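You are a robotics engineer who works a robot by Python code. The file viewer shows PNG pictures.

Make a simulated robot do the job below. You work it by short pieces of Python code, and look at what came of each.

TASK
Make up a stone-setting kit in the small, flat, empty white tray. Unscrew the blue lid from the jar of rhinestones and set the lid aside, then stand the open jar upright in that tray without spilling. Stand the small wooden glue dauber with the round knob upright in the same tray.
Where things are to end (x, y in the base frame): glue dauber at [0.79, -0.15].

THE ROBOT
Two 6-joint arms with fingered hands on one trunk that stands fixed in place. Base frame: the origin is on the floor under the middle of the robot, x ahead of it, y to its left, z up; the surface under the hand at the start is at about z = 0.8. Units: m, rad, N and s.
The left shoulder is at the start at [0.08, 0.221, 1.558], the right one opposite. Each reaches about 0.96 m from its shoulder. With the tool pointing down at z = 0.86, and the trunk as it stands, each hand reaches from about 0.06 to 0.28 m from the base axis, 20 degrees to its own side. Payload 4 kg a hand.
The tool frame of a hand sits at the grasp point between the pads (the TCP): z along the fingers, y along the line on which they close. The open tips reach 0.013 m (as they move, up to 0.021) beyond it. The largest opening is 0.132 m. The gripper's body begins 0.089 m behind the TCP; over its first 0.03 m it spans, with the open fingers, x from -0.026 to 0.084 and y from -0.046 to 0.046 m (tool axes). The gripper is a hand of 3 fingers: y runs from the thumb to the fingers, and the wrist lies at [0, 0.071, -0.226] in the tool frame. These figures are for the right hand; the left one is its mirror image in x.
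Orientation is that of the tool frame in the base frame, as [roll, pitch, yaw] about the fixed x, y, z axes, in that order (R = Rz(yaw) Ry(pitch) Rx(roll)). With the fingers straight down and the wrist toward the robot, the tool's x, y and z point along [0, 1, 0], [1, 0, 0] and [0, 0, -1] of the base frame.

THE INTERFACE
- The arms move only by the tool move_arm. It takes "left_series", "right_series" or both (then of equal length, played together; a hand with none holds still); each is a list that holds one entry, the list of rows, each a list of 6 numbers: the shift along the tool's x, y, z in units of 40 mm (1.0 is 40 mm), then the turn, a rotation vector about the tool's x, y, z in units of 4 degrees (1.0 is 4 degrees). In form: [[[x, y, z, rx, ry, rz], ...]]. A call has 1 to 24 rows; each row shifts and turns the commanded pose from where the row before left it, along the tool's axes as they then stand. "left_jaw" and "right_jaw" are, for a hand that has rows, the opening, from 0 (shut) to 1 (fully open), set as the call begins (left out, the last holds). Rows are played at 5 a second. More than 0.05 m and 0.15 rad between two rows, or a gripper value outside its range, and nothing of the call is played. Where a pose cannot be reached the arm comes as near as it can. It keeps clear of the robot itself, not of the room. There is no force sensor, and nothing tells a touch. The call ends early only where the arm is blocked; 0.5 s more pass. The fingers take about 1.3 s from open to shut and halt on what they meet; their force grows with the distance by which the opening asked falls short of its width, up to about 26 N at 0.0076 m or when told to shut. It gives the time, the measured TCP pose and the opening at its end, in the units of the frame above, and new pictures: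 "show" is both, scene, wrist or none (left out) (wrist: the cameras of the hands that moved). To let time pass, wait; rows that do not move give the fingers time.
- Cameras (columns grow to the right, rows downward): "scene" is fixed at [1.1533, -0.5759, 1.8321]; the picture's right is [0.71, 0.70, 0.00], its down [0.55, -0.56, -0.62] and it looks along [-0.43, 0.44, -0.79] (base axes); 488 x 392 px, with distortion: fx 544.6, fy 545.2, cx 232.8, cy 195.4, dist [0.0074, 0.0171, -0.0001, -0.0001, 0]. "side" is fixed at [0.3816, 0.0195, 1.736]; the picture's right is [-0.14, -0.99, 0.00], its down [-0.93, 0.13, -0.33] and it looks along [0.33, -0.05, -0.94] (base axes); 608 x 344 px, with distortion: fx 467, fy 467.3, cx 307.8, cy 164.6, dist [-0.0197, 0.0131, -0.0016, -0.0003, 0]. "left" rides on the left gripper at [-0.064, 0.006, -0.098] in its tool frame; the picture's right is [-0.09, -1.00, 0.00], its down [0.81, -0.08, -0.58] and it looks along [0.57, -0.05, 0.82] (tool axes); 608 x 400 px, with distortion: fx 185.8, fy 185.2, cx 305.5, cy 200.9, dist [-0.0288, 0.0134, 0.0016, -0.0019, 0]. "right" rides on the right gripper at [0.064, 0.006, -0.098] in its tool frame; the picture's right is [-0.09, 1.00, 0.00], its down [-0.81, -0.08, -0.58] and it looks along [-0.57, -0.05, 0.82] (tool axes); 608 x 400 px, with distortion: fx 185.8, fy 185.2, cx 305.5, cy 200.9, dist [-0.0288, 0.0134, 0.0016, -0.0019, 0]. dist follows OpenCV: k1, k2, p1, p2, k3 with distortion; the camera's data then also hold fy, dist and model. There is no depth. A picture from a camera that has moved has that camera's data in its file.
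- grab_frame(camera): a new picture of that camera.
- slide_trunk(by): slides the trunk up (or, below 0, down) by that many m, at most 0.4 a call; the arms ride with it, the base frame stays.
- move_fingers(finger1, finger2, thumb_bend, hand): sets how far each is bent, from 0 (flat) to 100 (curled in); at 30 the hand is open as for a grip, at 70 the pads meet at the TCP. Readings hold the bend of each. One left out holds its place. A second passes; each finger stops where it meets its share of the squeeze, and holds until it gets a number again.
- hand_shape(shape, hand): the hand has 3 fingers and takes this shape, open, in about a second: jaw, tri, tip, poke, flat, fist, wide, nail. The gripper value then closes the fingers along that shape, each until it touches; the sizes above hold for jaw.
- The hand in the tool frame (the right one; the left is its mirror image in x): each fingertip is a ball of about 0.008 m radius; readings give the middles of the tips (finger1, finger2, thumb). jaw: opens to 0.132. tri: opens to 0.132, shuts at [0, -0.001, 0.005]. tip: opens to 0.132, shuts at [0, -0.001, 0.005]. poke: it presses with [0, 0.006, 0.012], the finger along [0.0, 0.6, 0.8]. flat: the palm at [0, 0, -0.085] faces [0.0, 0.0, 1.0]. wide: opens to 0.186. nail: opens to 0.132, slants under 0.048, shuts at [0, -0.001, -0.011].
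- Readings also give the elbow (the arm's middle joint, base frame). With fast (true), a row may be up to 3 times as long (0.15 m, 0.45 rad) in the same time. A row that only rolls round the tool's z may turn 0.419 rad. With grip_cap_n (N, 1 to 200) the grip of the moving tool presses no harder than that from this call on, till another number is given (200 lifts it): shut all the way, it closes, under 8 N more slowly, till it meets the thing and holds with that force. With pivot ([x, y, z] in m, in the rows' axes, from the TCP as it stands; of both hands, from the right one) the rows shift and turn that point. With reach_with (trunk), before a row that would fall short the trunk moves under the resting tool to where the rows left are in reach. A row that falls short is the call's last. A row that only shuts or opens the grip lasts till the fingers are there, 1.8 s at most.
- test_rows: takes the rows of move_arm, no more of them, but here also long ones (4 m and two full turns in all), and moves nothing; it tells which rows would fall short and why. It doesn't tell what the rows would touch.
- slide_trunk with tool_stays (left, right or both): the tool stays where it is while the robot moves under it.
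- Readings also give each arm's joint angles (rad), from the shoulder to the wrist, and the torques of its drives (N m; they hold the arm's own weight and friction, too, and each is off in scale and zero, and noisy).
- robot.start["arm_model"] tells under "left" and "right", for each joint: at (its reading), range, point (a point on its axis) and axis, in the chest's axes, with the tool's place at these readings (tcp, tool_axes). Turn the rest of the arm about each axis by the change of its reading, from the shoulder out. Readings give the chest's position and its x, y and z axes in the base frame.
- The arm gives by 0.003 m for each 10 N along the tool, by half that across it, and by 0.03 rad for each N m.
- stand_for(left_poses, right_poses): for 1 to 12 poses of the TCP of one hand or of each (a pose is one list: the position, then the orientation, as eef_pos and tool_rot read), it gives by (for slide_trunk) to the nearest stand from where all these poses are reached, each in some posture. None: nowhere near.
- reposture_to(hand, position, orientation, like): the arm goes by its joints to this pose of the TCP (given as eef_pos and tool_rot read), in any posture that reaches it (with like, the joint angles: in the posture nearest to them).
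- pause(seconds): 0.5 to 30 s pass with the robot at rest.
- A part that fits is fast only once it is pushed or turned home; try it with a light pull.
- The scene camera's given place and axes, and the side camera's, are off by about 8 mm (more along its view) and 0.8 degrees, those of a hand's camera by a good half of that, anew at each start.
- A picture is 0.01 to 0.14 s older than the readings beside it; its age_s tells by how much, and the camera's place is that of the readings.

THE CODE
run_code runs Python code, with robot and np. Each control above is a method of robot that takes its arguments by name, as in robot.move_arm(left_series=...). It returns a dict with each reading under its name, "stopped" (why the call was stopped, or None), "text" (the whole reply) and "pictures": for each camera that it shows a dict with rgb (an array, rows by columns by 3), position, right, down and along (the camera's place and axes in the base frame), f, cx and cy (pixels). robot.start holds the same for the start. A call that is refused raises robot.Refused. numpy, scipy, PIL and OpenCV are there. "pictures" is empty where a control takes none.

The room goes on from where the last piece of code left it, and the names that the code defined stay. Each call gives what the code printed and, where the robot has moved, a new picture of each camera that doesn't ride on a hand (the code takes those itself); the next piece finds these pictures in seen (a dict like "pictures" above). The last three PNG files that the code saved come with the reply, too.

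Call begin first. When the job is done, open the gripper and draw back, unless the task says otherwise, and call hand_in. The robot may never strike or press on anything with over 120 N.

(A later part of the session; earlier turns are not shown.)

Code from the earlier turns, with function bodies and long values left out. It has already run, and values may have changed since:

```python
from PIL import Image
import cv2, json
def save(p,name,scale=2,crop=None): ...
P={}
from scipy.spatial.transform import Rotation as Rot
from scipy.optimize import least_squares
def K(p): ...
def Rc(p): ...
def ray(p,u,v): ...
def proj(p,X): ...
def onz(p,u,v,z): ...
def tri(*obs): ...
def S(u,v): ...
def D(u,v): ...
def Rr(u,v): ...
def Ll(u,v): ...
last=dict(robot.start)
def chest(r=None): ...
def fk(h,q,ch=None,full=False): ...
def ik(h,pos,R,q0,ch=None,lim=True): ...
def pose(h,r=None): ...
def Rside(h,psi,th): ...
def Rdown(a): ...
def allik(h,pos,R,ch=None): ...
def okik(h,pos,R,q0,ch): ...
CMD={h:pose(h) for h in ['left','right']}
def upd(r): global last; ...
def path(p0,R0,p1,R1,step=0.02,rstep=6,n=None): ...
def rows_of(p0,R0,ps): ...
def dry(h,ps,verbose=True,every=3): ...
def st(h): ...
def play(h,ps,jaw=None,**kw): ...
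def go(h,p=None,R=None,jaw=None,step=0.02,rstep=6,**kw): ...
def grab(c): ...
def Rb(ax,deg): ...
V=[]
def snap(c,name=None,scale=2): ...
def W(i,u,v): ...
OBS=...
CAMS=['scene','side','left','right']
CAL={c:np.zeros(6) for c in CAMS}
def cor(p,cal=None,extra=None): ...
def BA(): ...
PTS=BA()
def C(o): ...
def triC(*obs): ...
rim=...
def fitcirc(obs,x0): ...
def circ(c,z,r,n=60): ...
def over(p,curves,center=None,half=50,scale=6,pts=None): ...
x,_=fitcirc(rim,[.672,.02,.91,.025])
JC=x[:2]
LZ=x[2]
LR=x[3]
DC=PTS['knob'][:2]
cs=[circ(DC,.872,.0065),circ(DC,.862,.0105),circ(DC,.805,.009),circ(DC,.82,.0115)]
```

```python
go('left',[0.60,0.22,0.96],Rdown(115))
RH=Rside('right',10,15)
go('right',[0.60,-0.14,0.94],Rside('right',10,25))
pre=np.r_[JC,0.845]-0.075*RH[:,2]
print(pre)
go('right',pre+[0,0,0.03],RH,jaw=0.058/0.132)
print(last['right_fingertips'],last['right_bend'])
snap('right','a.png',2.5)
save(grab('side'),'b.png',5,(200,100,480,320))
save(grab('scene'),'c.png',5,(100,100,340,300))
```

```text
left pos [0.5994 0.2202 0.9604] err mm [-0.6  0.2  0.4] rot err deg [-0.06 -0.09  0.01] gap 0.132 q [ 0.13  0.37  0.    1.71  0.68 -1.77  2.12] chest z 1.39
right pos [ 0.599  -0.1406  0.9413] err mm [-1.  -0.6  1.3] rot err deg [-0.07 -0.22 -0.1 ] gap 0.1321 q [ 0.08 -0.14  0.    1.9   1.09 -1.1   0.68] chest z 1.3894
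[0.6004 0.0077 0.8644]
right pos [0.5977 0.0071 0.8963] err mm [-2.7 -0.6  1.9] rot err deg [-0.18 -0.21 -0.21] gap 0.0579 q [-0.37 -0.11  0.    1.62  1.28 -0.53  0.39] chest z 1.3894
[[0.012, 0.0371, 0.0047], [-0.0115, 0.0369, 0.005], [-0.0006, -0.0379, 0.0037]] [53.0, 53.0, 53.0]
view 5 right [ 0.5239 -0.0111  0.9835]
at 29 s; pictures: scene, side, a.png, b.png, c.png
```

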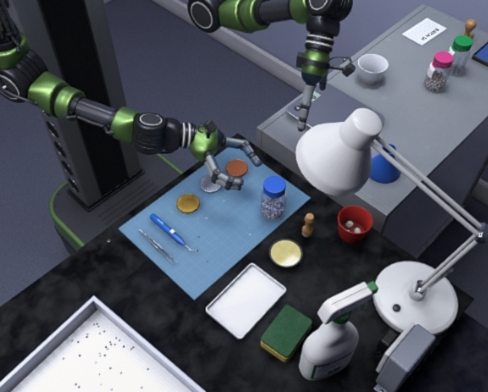

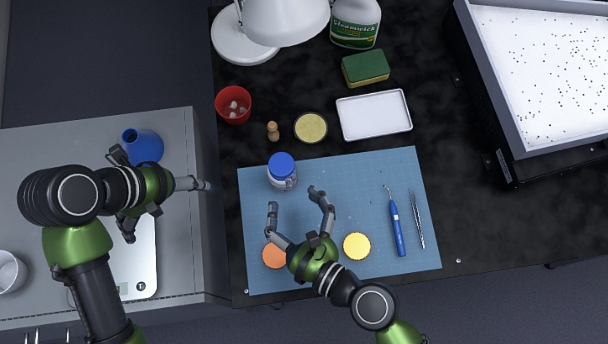

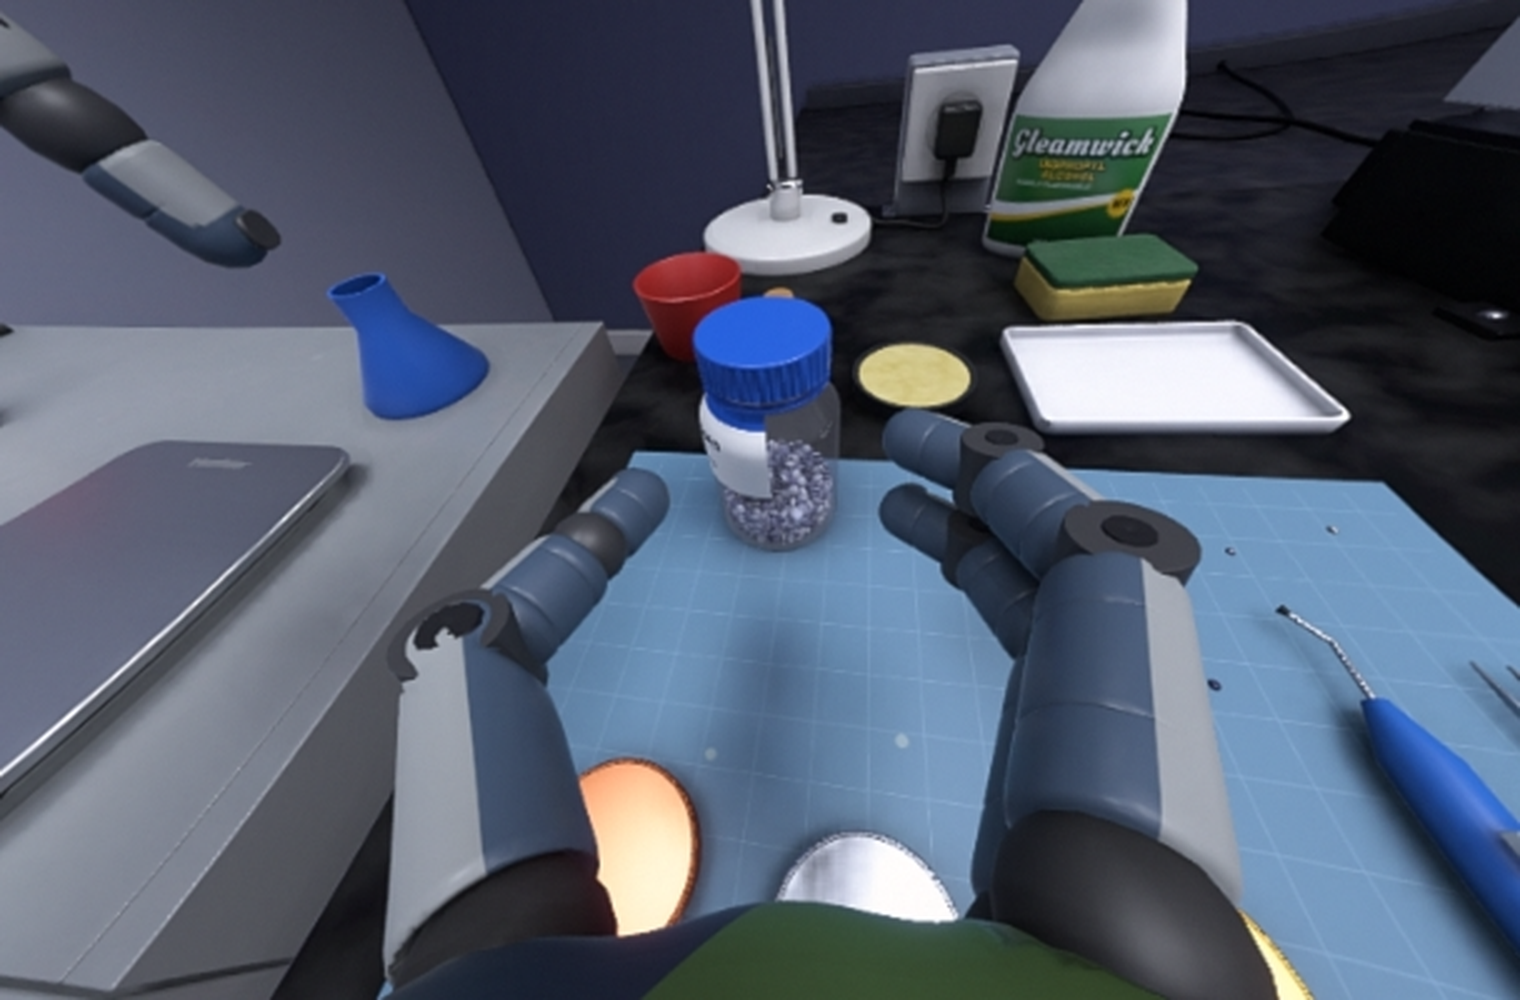

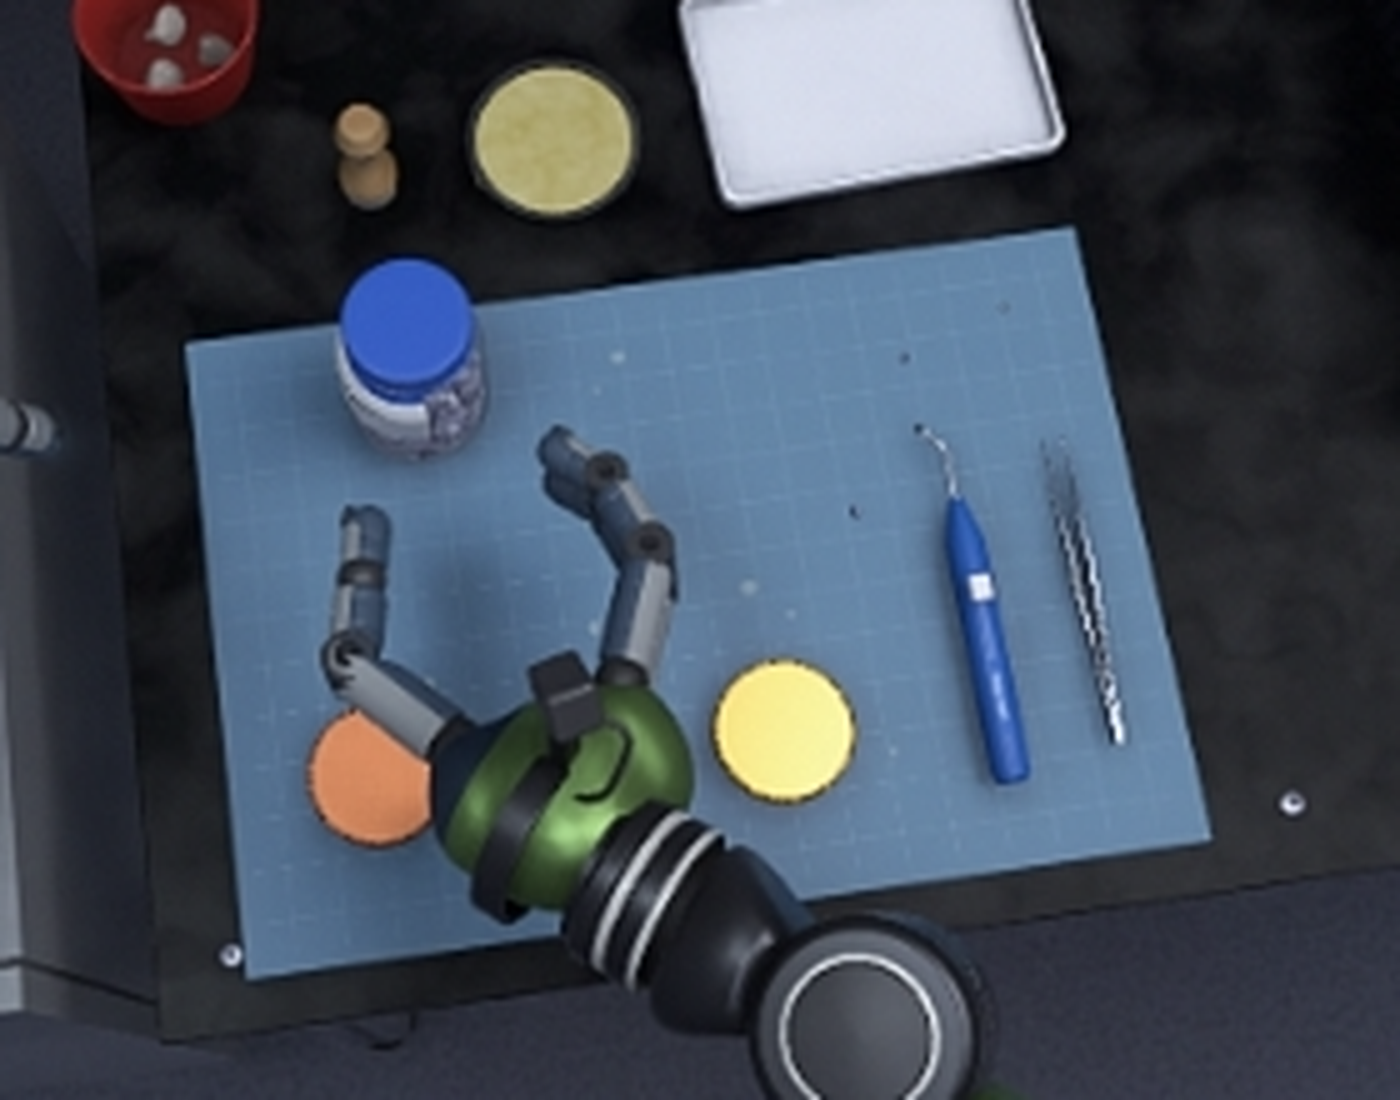

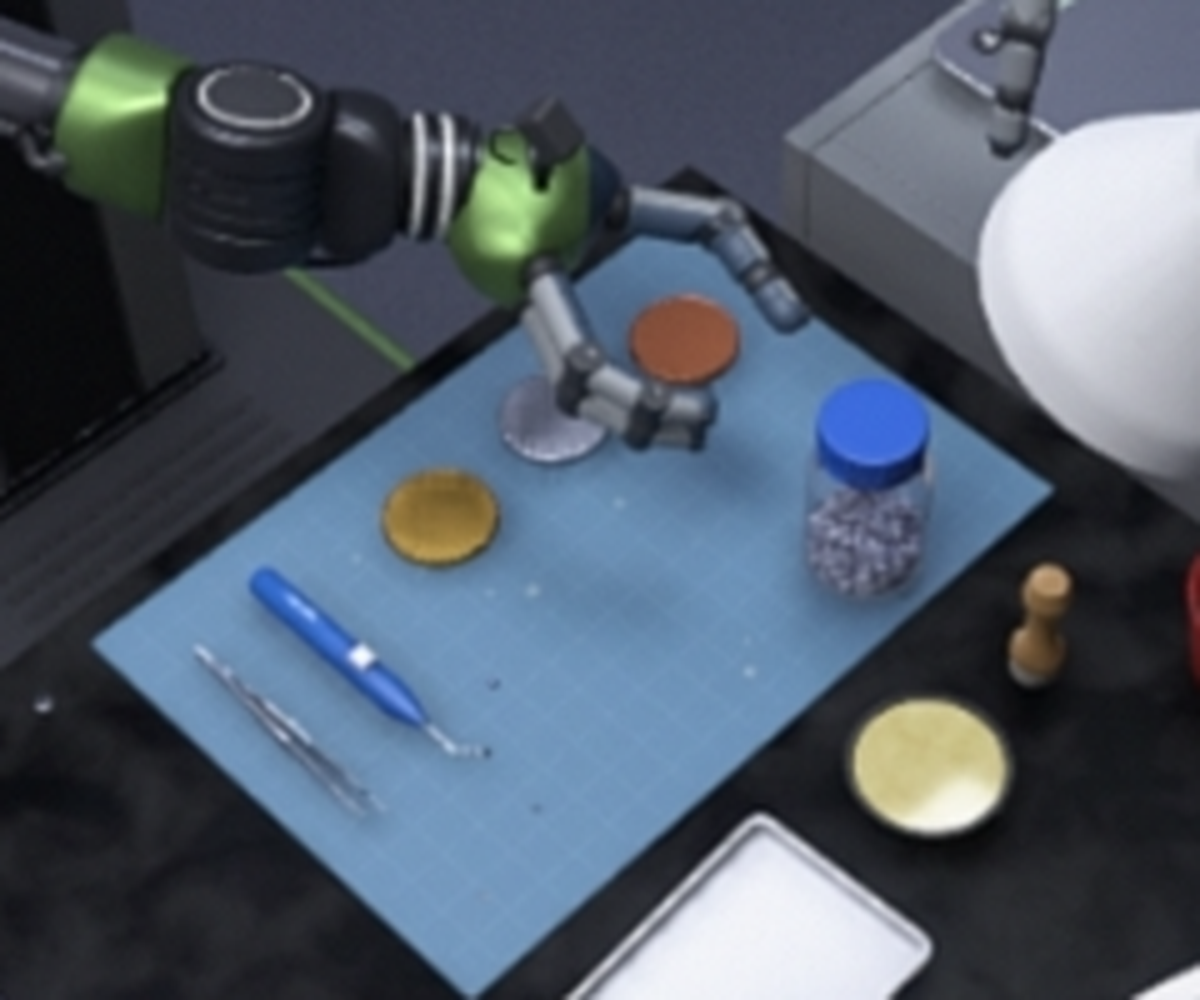

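```python
def settle(h,p,R=None,n=2,tol=0.0008):
    for i in range(n):
        pm,Rm=pose(h);e=np.array(p)-pm
        er=Rot.from_matrix(R@Rm.T).as_rotvec() if R is not None else np.zeros(3)
        if np.linalg.norm(e)<tol and np.linalg.norm(er)<0.006:break
        assert np.linalg.norm(e)<0.01
        play(h,[(CMD[h][0]+e,Rot.from_rotvec(er).as_matrix()@CMD[h][1])])
def tips(h):
    p,R=pose(h);return p+np.array(last[h+'_fingertips'])@R.T
G=np.r_[JC,0.849]-0.002*RH[:,2]
go('right',G-0.06*RH[:,2]+[0,0,-0.005],RH,jaw=0.095/0.132)
go('right',G,RH,step=0.01)
settle('right',G,RH)
print(G,tips('right'))
p=snap('right')
cs=[circ(JC,LZ,LR),circ(JC,LZ-.015,LR),circ(JC,.807,.027),circ(JC,.849,.029)]
Image.fromarray(over(p,cs+[[t] for t in tips('right')],None,scale=2.5)).save('a.png')
save(grab('side'),'b.png',5,(200,100,480,320))
```

```text
right pos [0.612  0.0088 0.86  ] err mm [-0.7 -1.1 -0. ] rot err deg [-0.24 -0.22 -0.14] gap 0.0938 q [-0.36 -0.05  0.    1.46  1.46 -0.52  0.18] chest z 1.3894
right pos [0.6698 0.0186 0.8508] err mm [-0.  -1.4  1.3] rot err deg [-0.24 -0.22 -0.14] gap 0.0938 q [-0.33  0.12  0.    1.24  1.55 -0.54  0.06] chest z 1.3887
right pos [0.6698 0.0209 0.8497] err mm [-0.  -0.4  1.5] rot err deg [-0.07 -0.07 -0.28] gap 0.0938 q [-0.34  0.12  0.    1.23  1.56 -0.54  0.07] chest z 1.3887
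right pos [0.6691 0.0205 0.8482] err mm [-0.7  0.1  0.1] rot err deg [-0.22 -0.22  0.14] gap 0.0938 q [-0.33  0.12  0.    1.22  1.56 -0.55  0.06] chest z 1.3887
[0.6698 0.02   0.8495] [[ 0.6862 -0.032   0.8589]
 [ 0.6805 -0.034   0.8358]
 [ 0.6627  0.0758  0.8469]]
view 6 right [ 0.5945 -0.      0.9379]
at 33 s; pictures: scene, side, a.png, b.png
```

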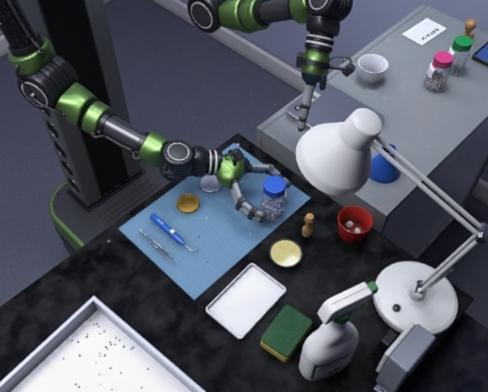

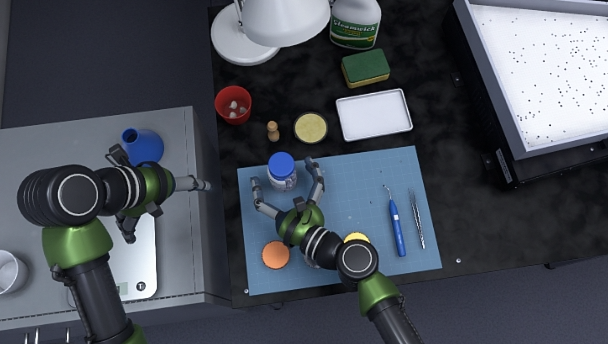

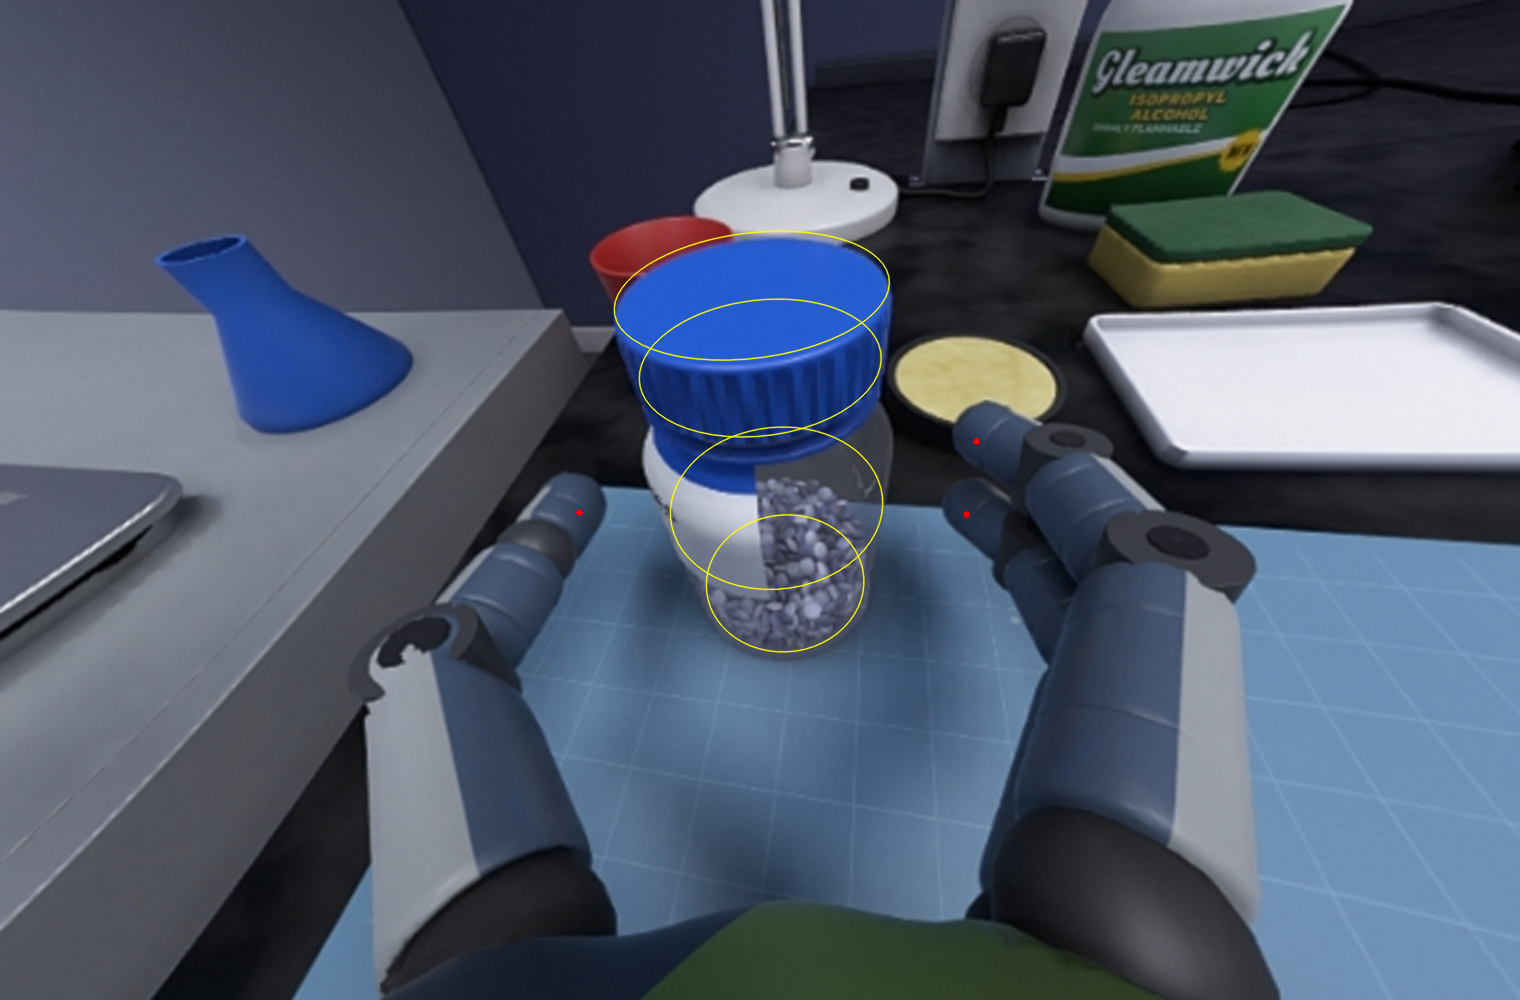

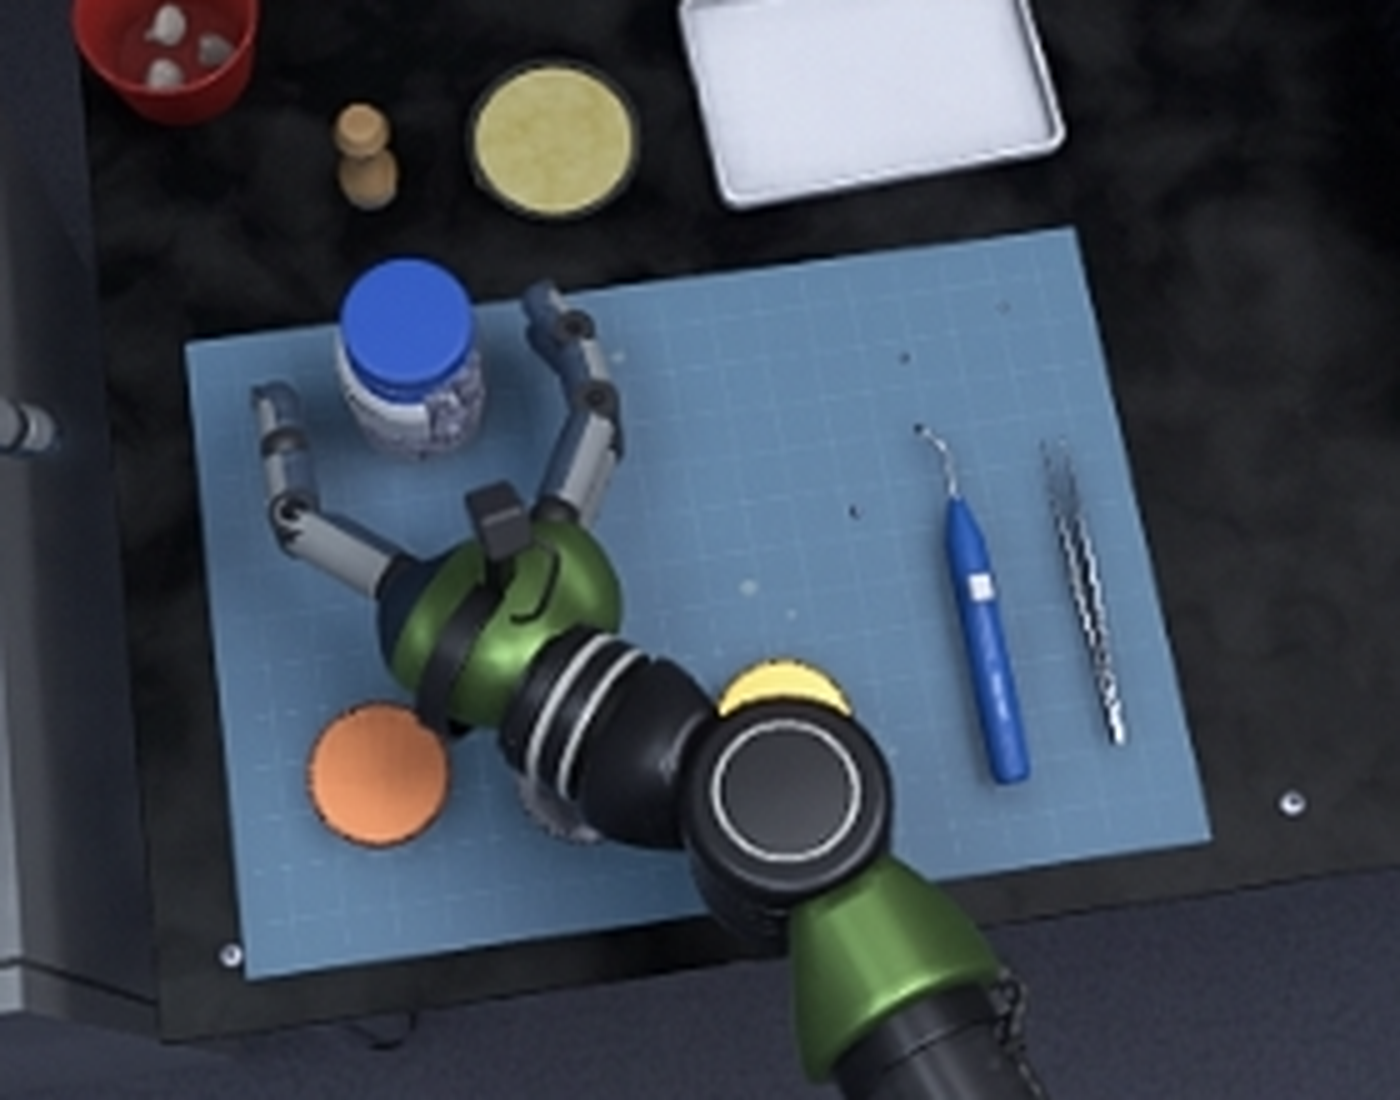

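```python
def grip(h,gap,n=3,**kw):
    r=upd(robot.move_arm(**{h+'_series':[[[0]*6]*n],h+'_jaw':float(gap/0.132)},**kw));st(h);print('  tips',last[h+'_fingertips'],last[h+'_bend']);return r
grip('right',0.068)
grip('right',0.0)
print(tips('right'))
p=snap('right')
Image.fromarray(over(p,cs+[[t] for t in tips('right')],None,scale=2.5)).save('a.png')
save(grab('side'),'b.png',5,(200,100,480,320))
```

```text
right pos [0.669  0.0202 0.8484] err mm [-0.8 -0.2  0.3] rot err deg [-0.23 -0.16  0.14] gap 0.0671 q [-0.33  0.12  0.    1.23  1.55 -0.56  0.06] chest z 1.3887
  tips [[0.0114, 0.0413, 0.0049], [-0.0115, 0.0408, 0.0049], [0.0, -0.0435, 0.0048]] [50.0, 50.0, 50.0]
right pos [0.669  0.0206 0.8485] err mm [-0.8  0.2  0.4] rot err deg [-0.13 -0.14  0.18] gap 0.0506 q [-0.33  0.12  0.    1.23  1.55 -0.55  0.06] chest z 1.3887
  tips [[0.0128, 0.0342, 0.005], [-0.012, 0.0345, 0.0048], [0.0012, -0.0338, 0.0032]] [55.0, 54.0, 54.0]
[[ 0.6832 -0.0115  0.8596]
 [ 0.6768 -0.0131  0.8357]
 [ 0.6662  0.0545  0.8488]]
view 7 right [ 0.5946 -0.      0.9384]
at 36 s; pictures: scene, side, a.png, b.png
```

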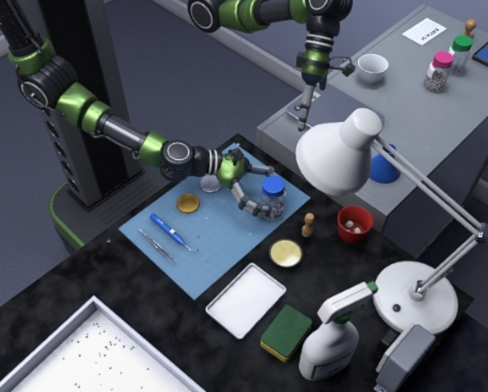

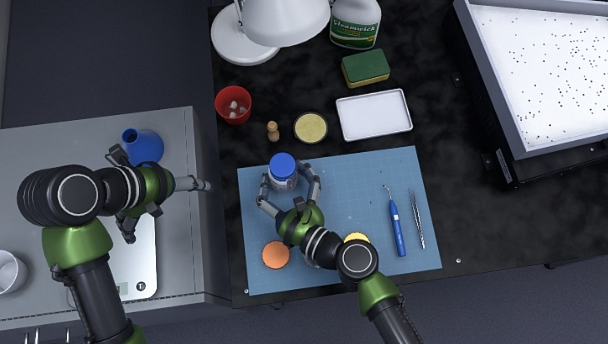

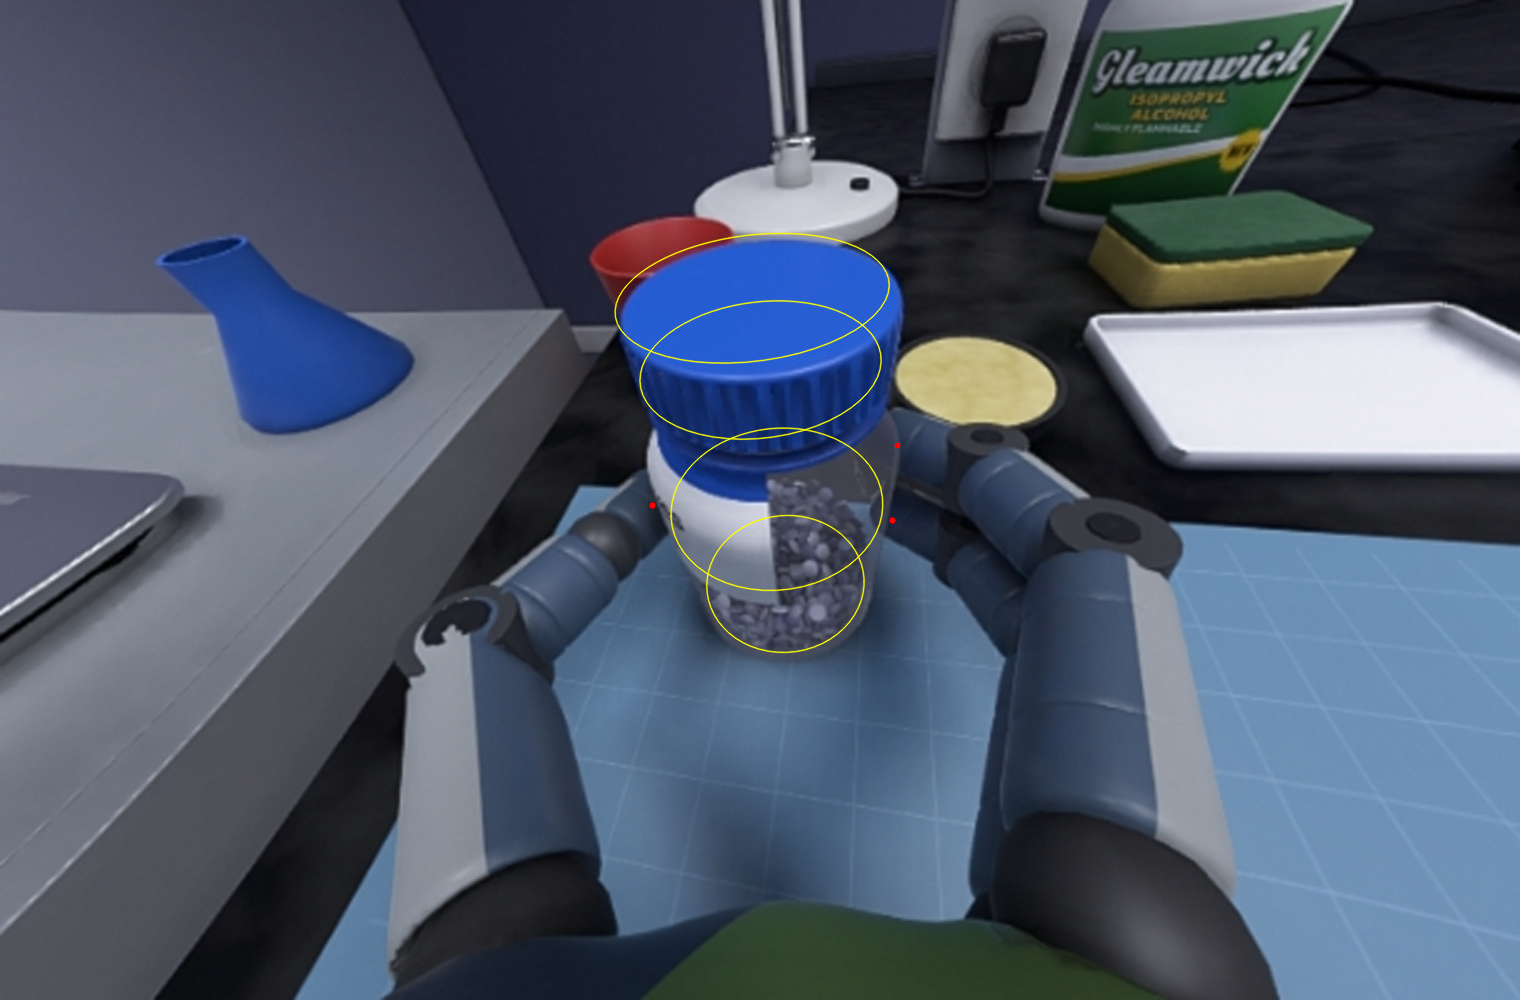

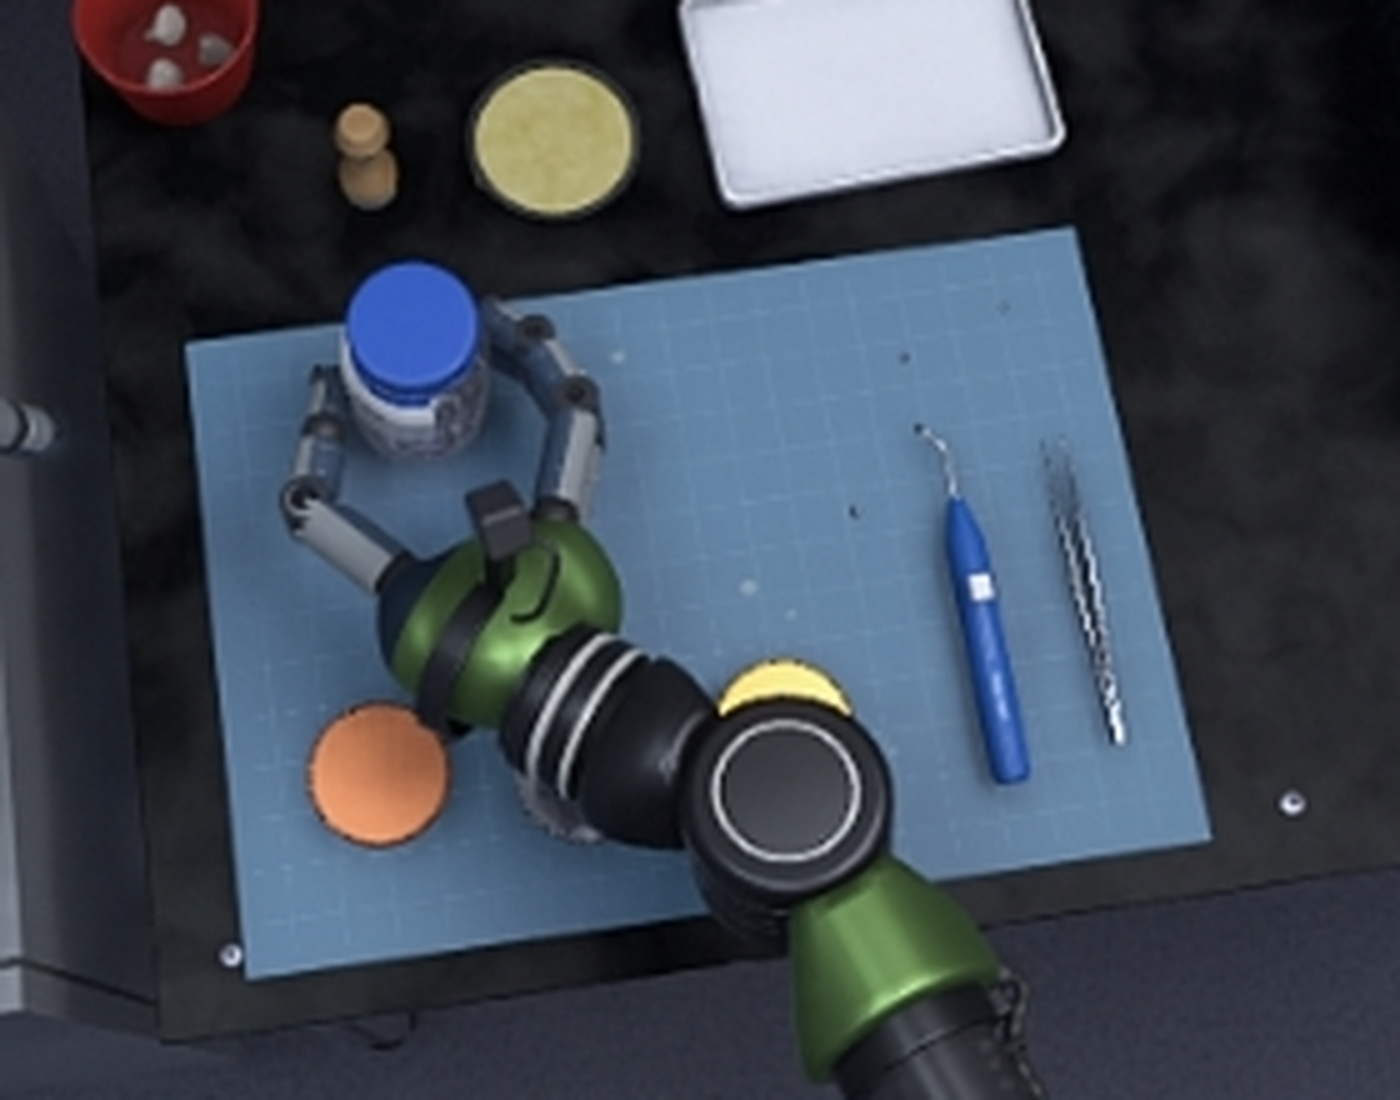

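```python
p0=CMD['right'][0].copy()
go('right',p0+[0,0,0.012],step=0.004)
d=np.array([-0.045,-0.02,0])
go('right',p0+d+[0,0,0.012],step=0.008)
go('right',p0+d+[0,0,0.002],step=0.003)
print(tips('right'),last['right_fingertips'])
p=snap('right','a.png',2.5)
save(grab('side'),'b.png',5,(200,100,480,320))
l=[a for a in range(0,180,5) if okik('left',np.r_[JC+d[:2],.905],Rdown(a),[-.2,.7,0,.9,.6,-1.5,1.7],chest()) is not None];print(l)
l=[a for a in range(0,180,5) if okik('left',np.r_[JC+d[:2],.95],Rdown(a),[-.2,.7,0,.9,.6,-1.5,1.7],chest()) is not None];print(l)
```

```text
right pos [0.6693 0.0196 0.8603] err mm [-0.5 -0.8  0.2] rot err deg [-0.23 -0.16  0.14] gap 0.0506 q [-0.33  0.11  0.    1.28  1.49 -0.56  0.14] chest z 1.3887
right pos [0.6253 0.     0.8618] err mm [ 0.5 -0.4  1.7] rot err deg [-0.23 -0.16  0.14] gap 0.05 q [-0.31 -0.03  0.    1.44  1.46 -0.57  0.18] chest z 1.3887
right pos [ 0.6242 -0.0003  0.8513] err mm [-0.6 -0.7  1.2] rot err deg [-0.22 -0.22  0.14] gap 0.05 q [-0.31 -0.02  0.    1.4   1.5  -0.57  0.12] chest z 1.3887
[[ 0.637  -0.0302  0.8623]
 [ 0.632  -0.034   0.8386]
 [ 0.6208  0.0328  0.8499]] [[0.0124, 0.0317, 0.0041], [-0.012, 0.0345, 0.0048], [-0.0006, -0.0332, 0.0029]]
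view 8 right [ 0.5498 -0.0213  0.9389]
[40, 45, 50, 55, 60, 65, 70, 75, 80, 85, 90, 95, 100, 105, 110, 115, 120, 125, 130, 135, 140, 145, 150]
[55, 60, 65, 70, 75, 80, 85, 90, 95, 100, 105, 110, 115, 120, 125, 130, 135, 140, 145, 150]
at 40 s; pictures: scene, side, a.png, b.png
```

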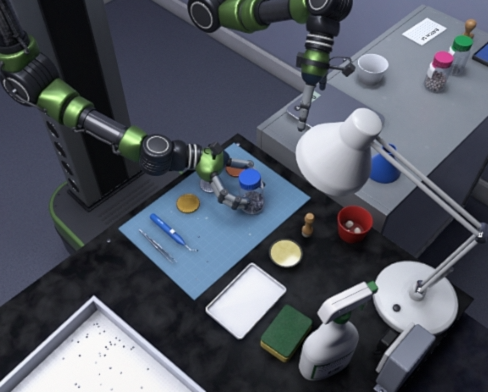

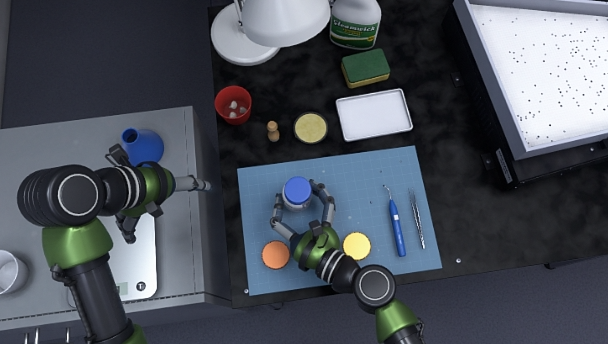

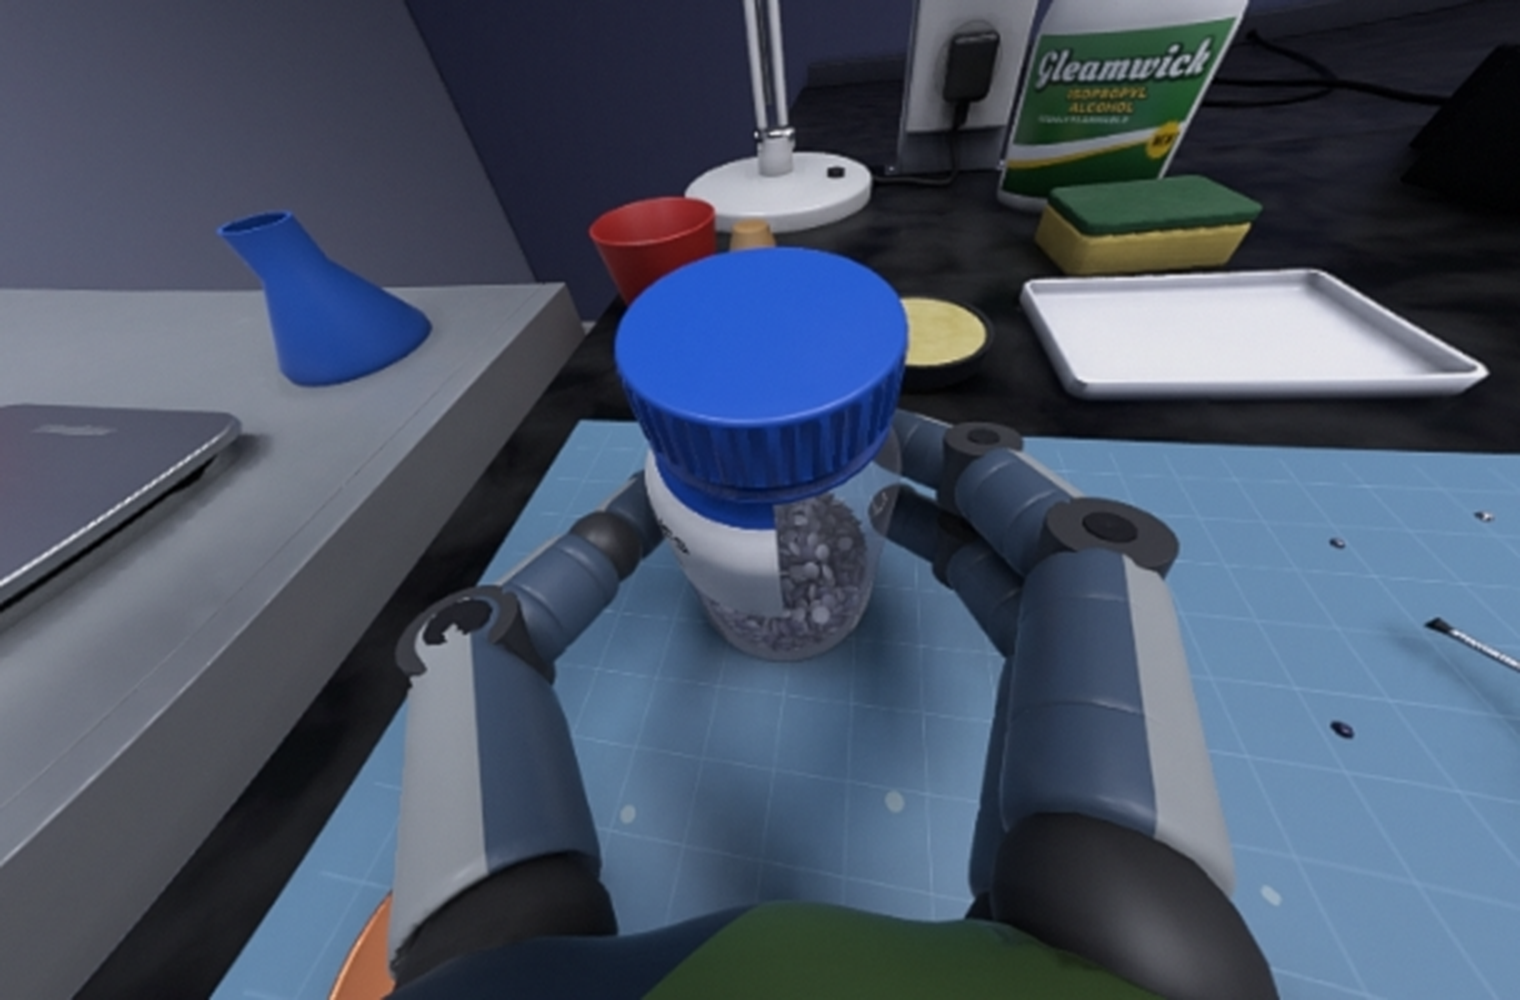

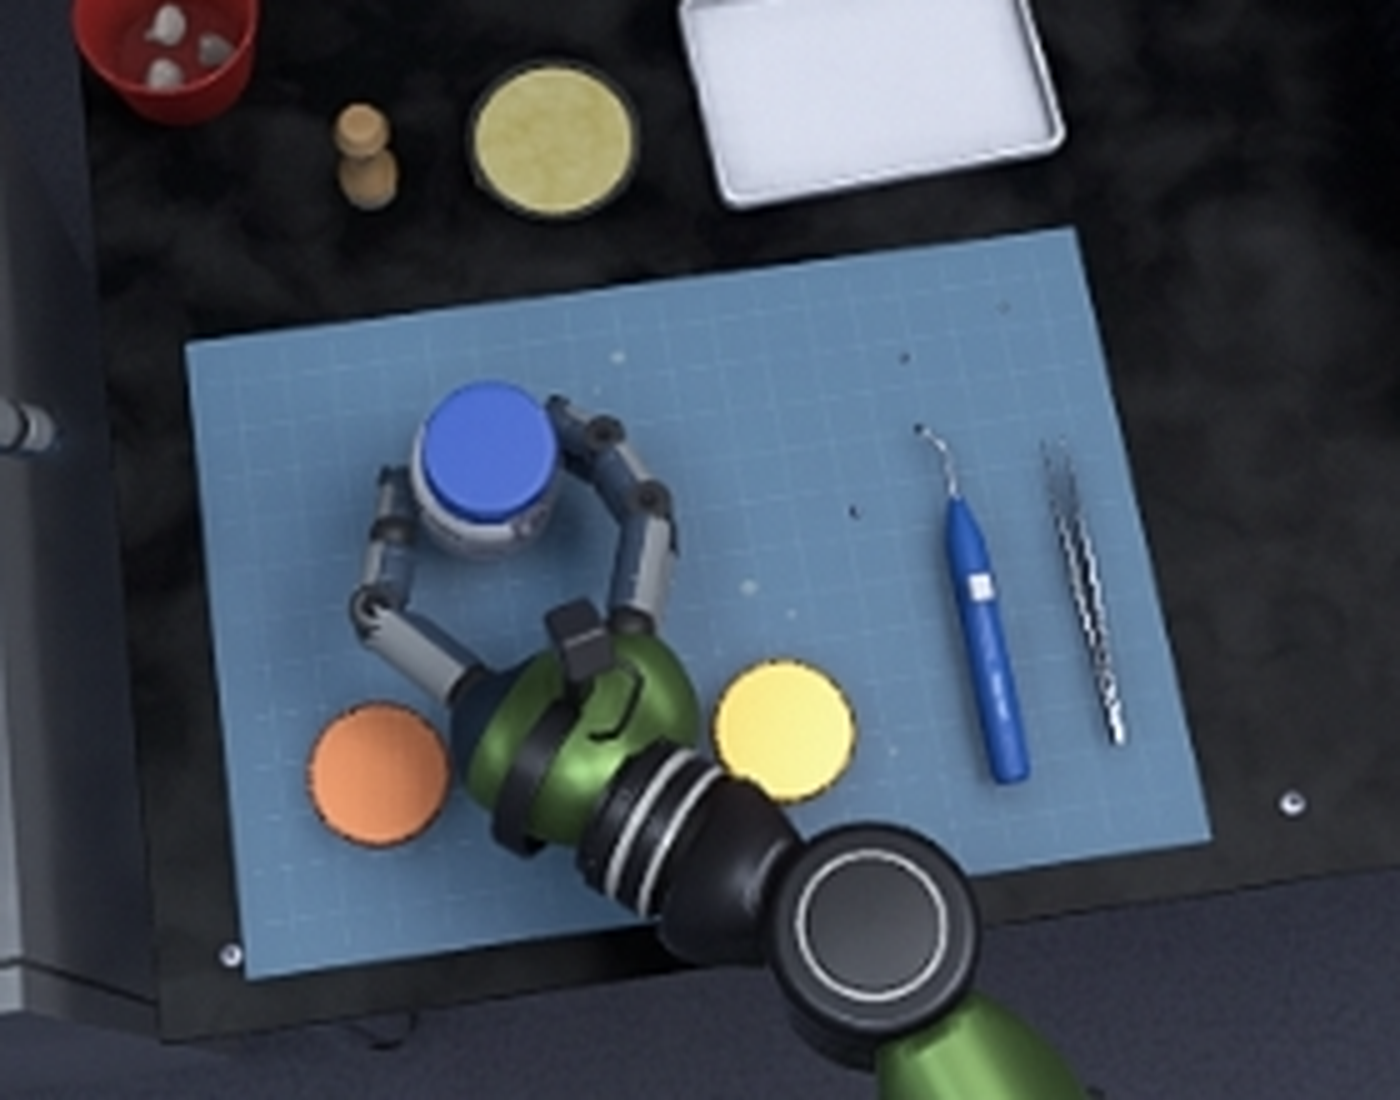

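```python
def bluemask(p):
    im=p['rgb'].astype(float);return (im[...,2]>70)&(im[...,2]>2.2*im[...,0])&(im[...,2]>1.6*im[...,1])
def cyl(c,ax,h,r,n=60):
    ax=np.array(ax)/np.linalg.norm(ax);u=np.cross(ax,[0,1,0]);u/=np.linalg.norm(u);v=np.cross(ax,u)
    t=np.linspace(0,2*np.pi,n)[:,None];return np.array(c)+ax*h+r*(np.cos(t)*u+np.sin(t)*v)
def jarcurves(top,ax): return [cyl(top,ax,0,.0245),cyl(top,ax,-.015,.0245),cyl(top,ax,-.100,.026),cyl(top,ax,-.04,.0275)]
pa=V[-1]
upd(robot.pause(seconds=2));print(last['right_fingertips'],last['right_finger_gap'])
pb=snap('right')
sd=grab('side');sd['cam']='side';sc=grab('scene');sc['cam']='scene'
def blobc(p,c,rad=25):
    u,v=proj(cor(p),c)[0];m=bluemask(p);yy,xx=np.mgrid[:m.shape[0],:m.shape[1]];m&=(xx-u)**2+(yy-v)**2<rad**2
    return p,xx[m].mean(),yy[m].mean()
print('start',triC(blobc(P['side'],np.r_[JC,.9]),blobc(P['scene'],np.r_[JC,.9])))
print('now',triC(blobc(sd,[.62,0,.9]),blobc(sc,[.62,0,.9])))
ims=[cv2.resize(q['rgb'][80:290,220:400],None,fx=3,fy=3,interpolation=cv2.INTER_CUBIC) for q in (V[7],pa,pb)]
Image.fromarray(np.hstack(ims)).save('a.png')
save(sc,'b.png',8,(200,140,320,240))
```

```text
[[0.0124, 0.0317, 0.0041], [-0.012, 0.0345, 0.0048], [-0.0006, -0.0332, 0.0029]] 0.05
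view 9 right [ 0.5495 -0.021   0.939 ]
start (array([0.6715, 0.021 , 0.8996]), [0.0003, 0.0003])
now (array([ 0.619 , -0.0027,  0.9004]), [0.0, 0.0])
at 42 s; pictures: scene, side, a.png, b.png
```

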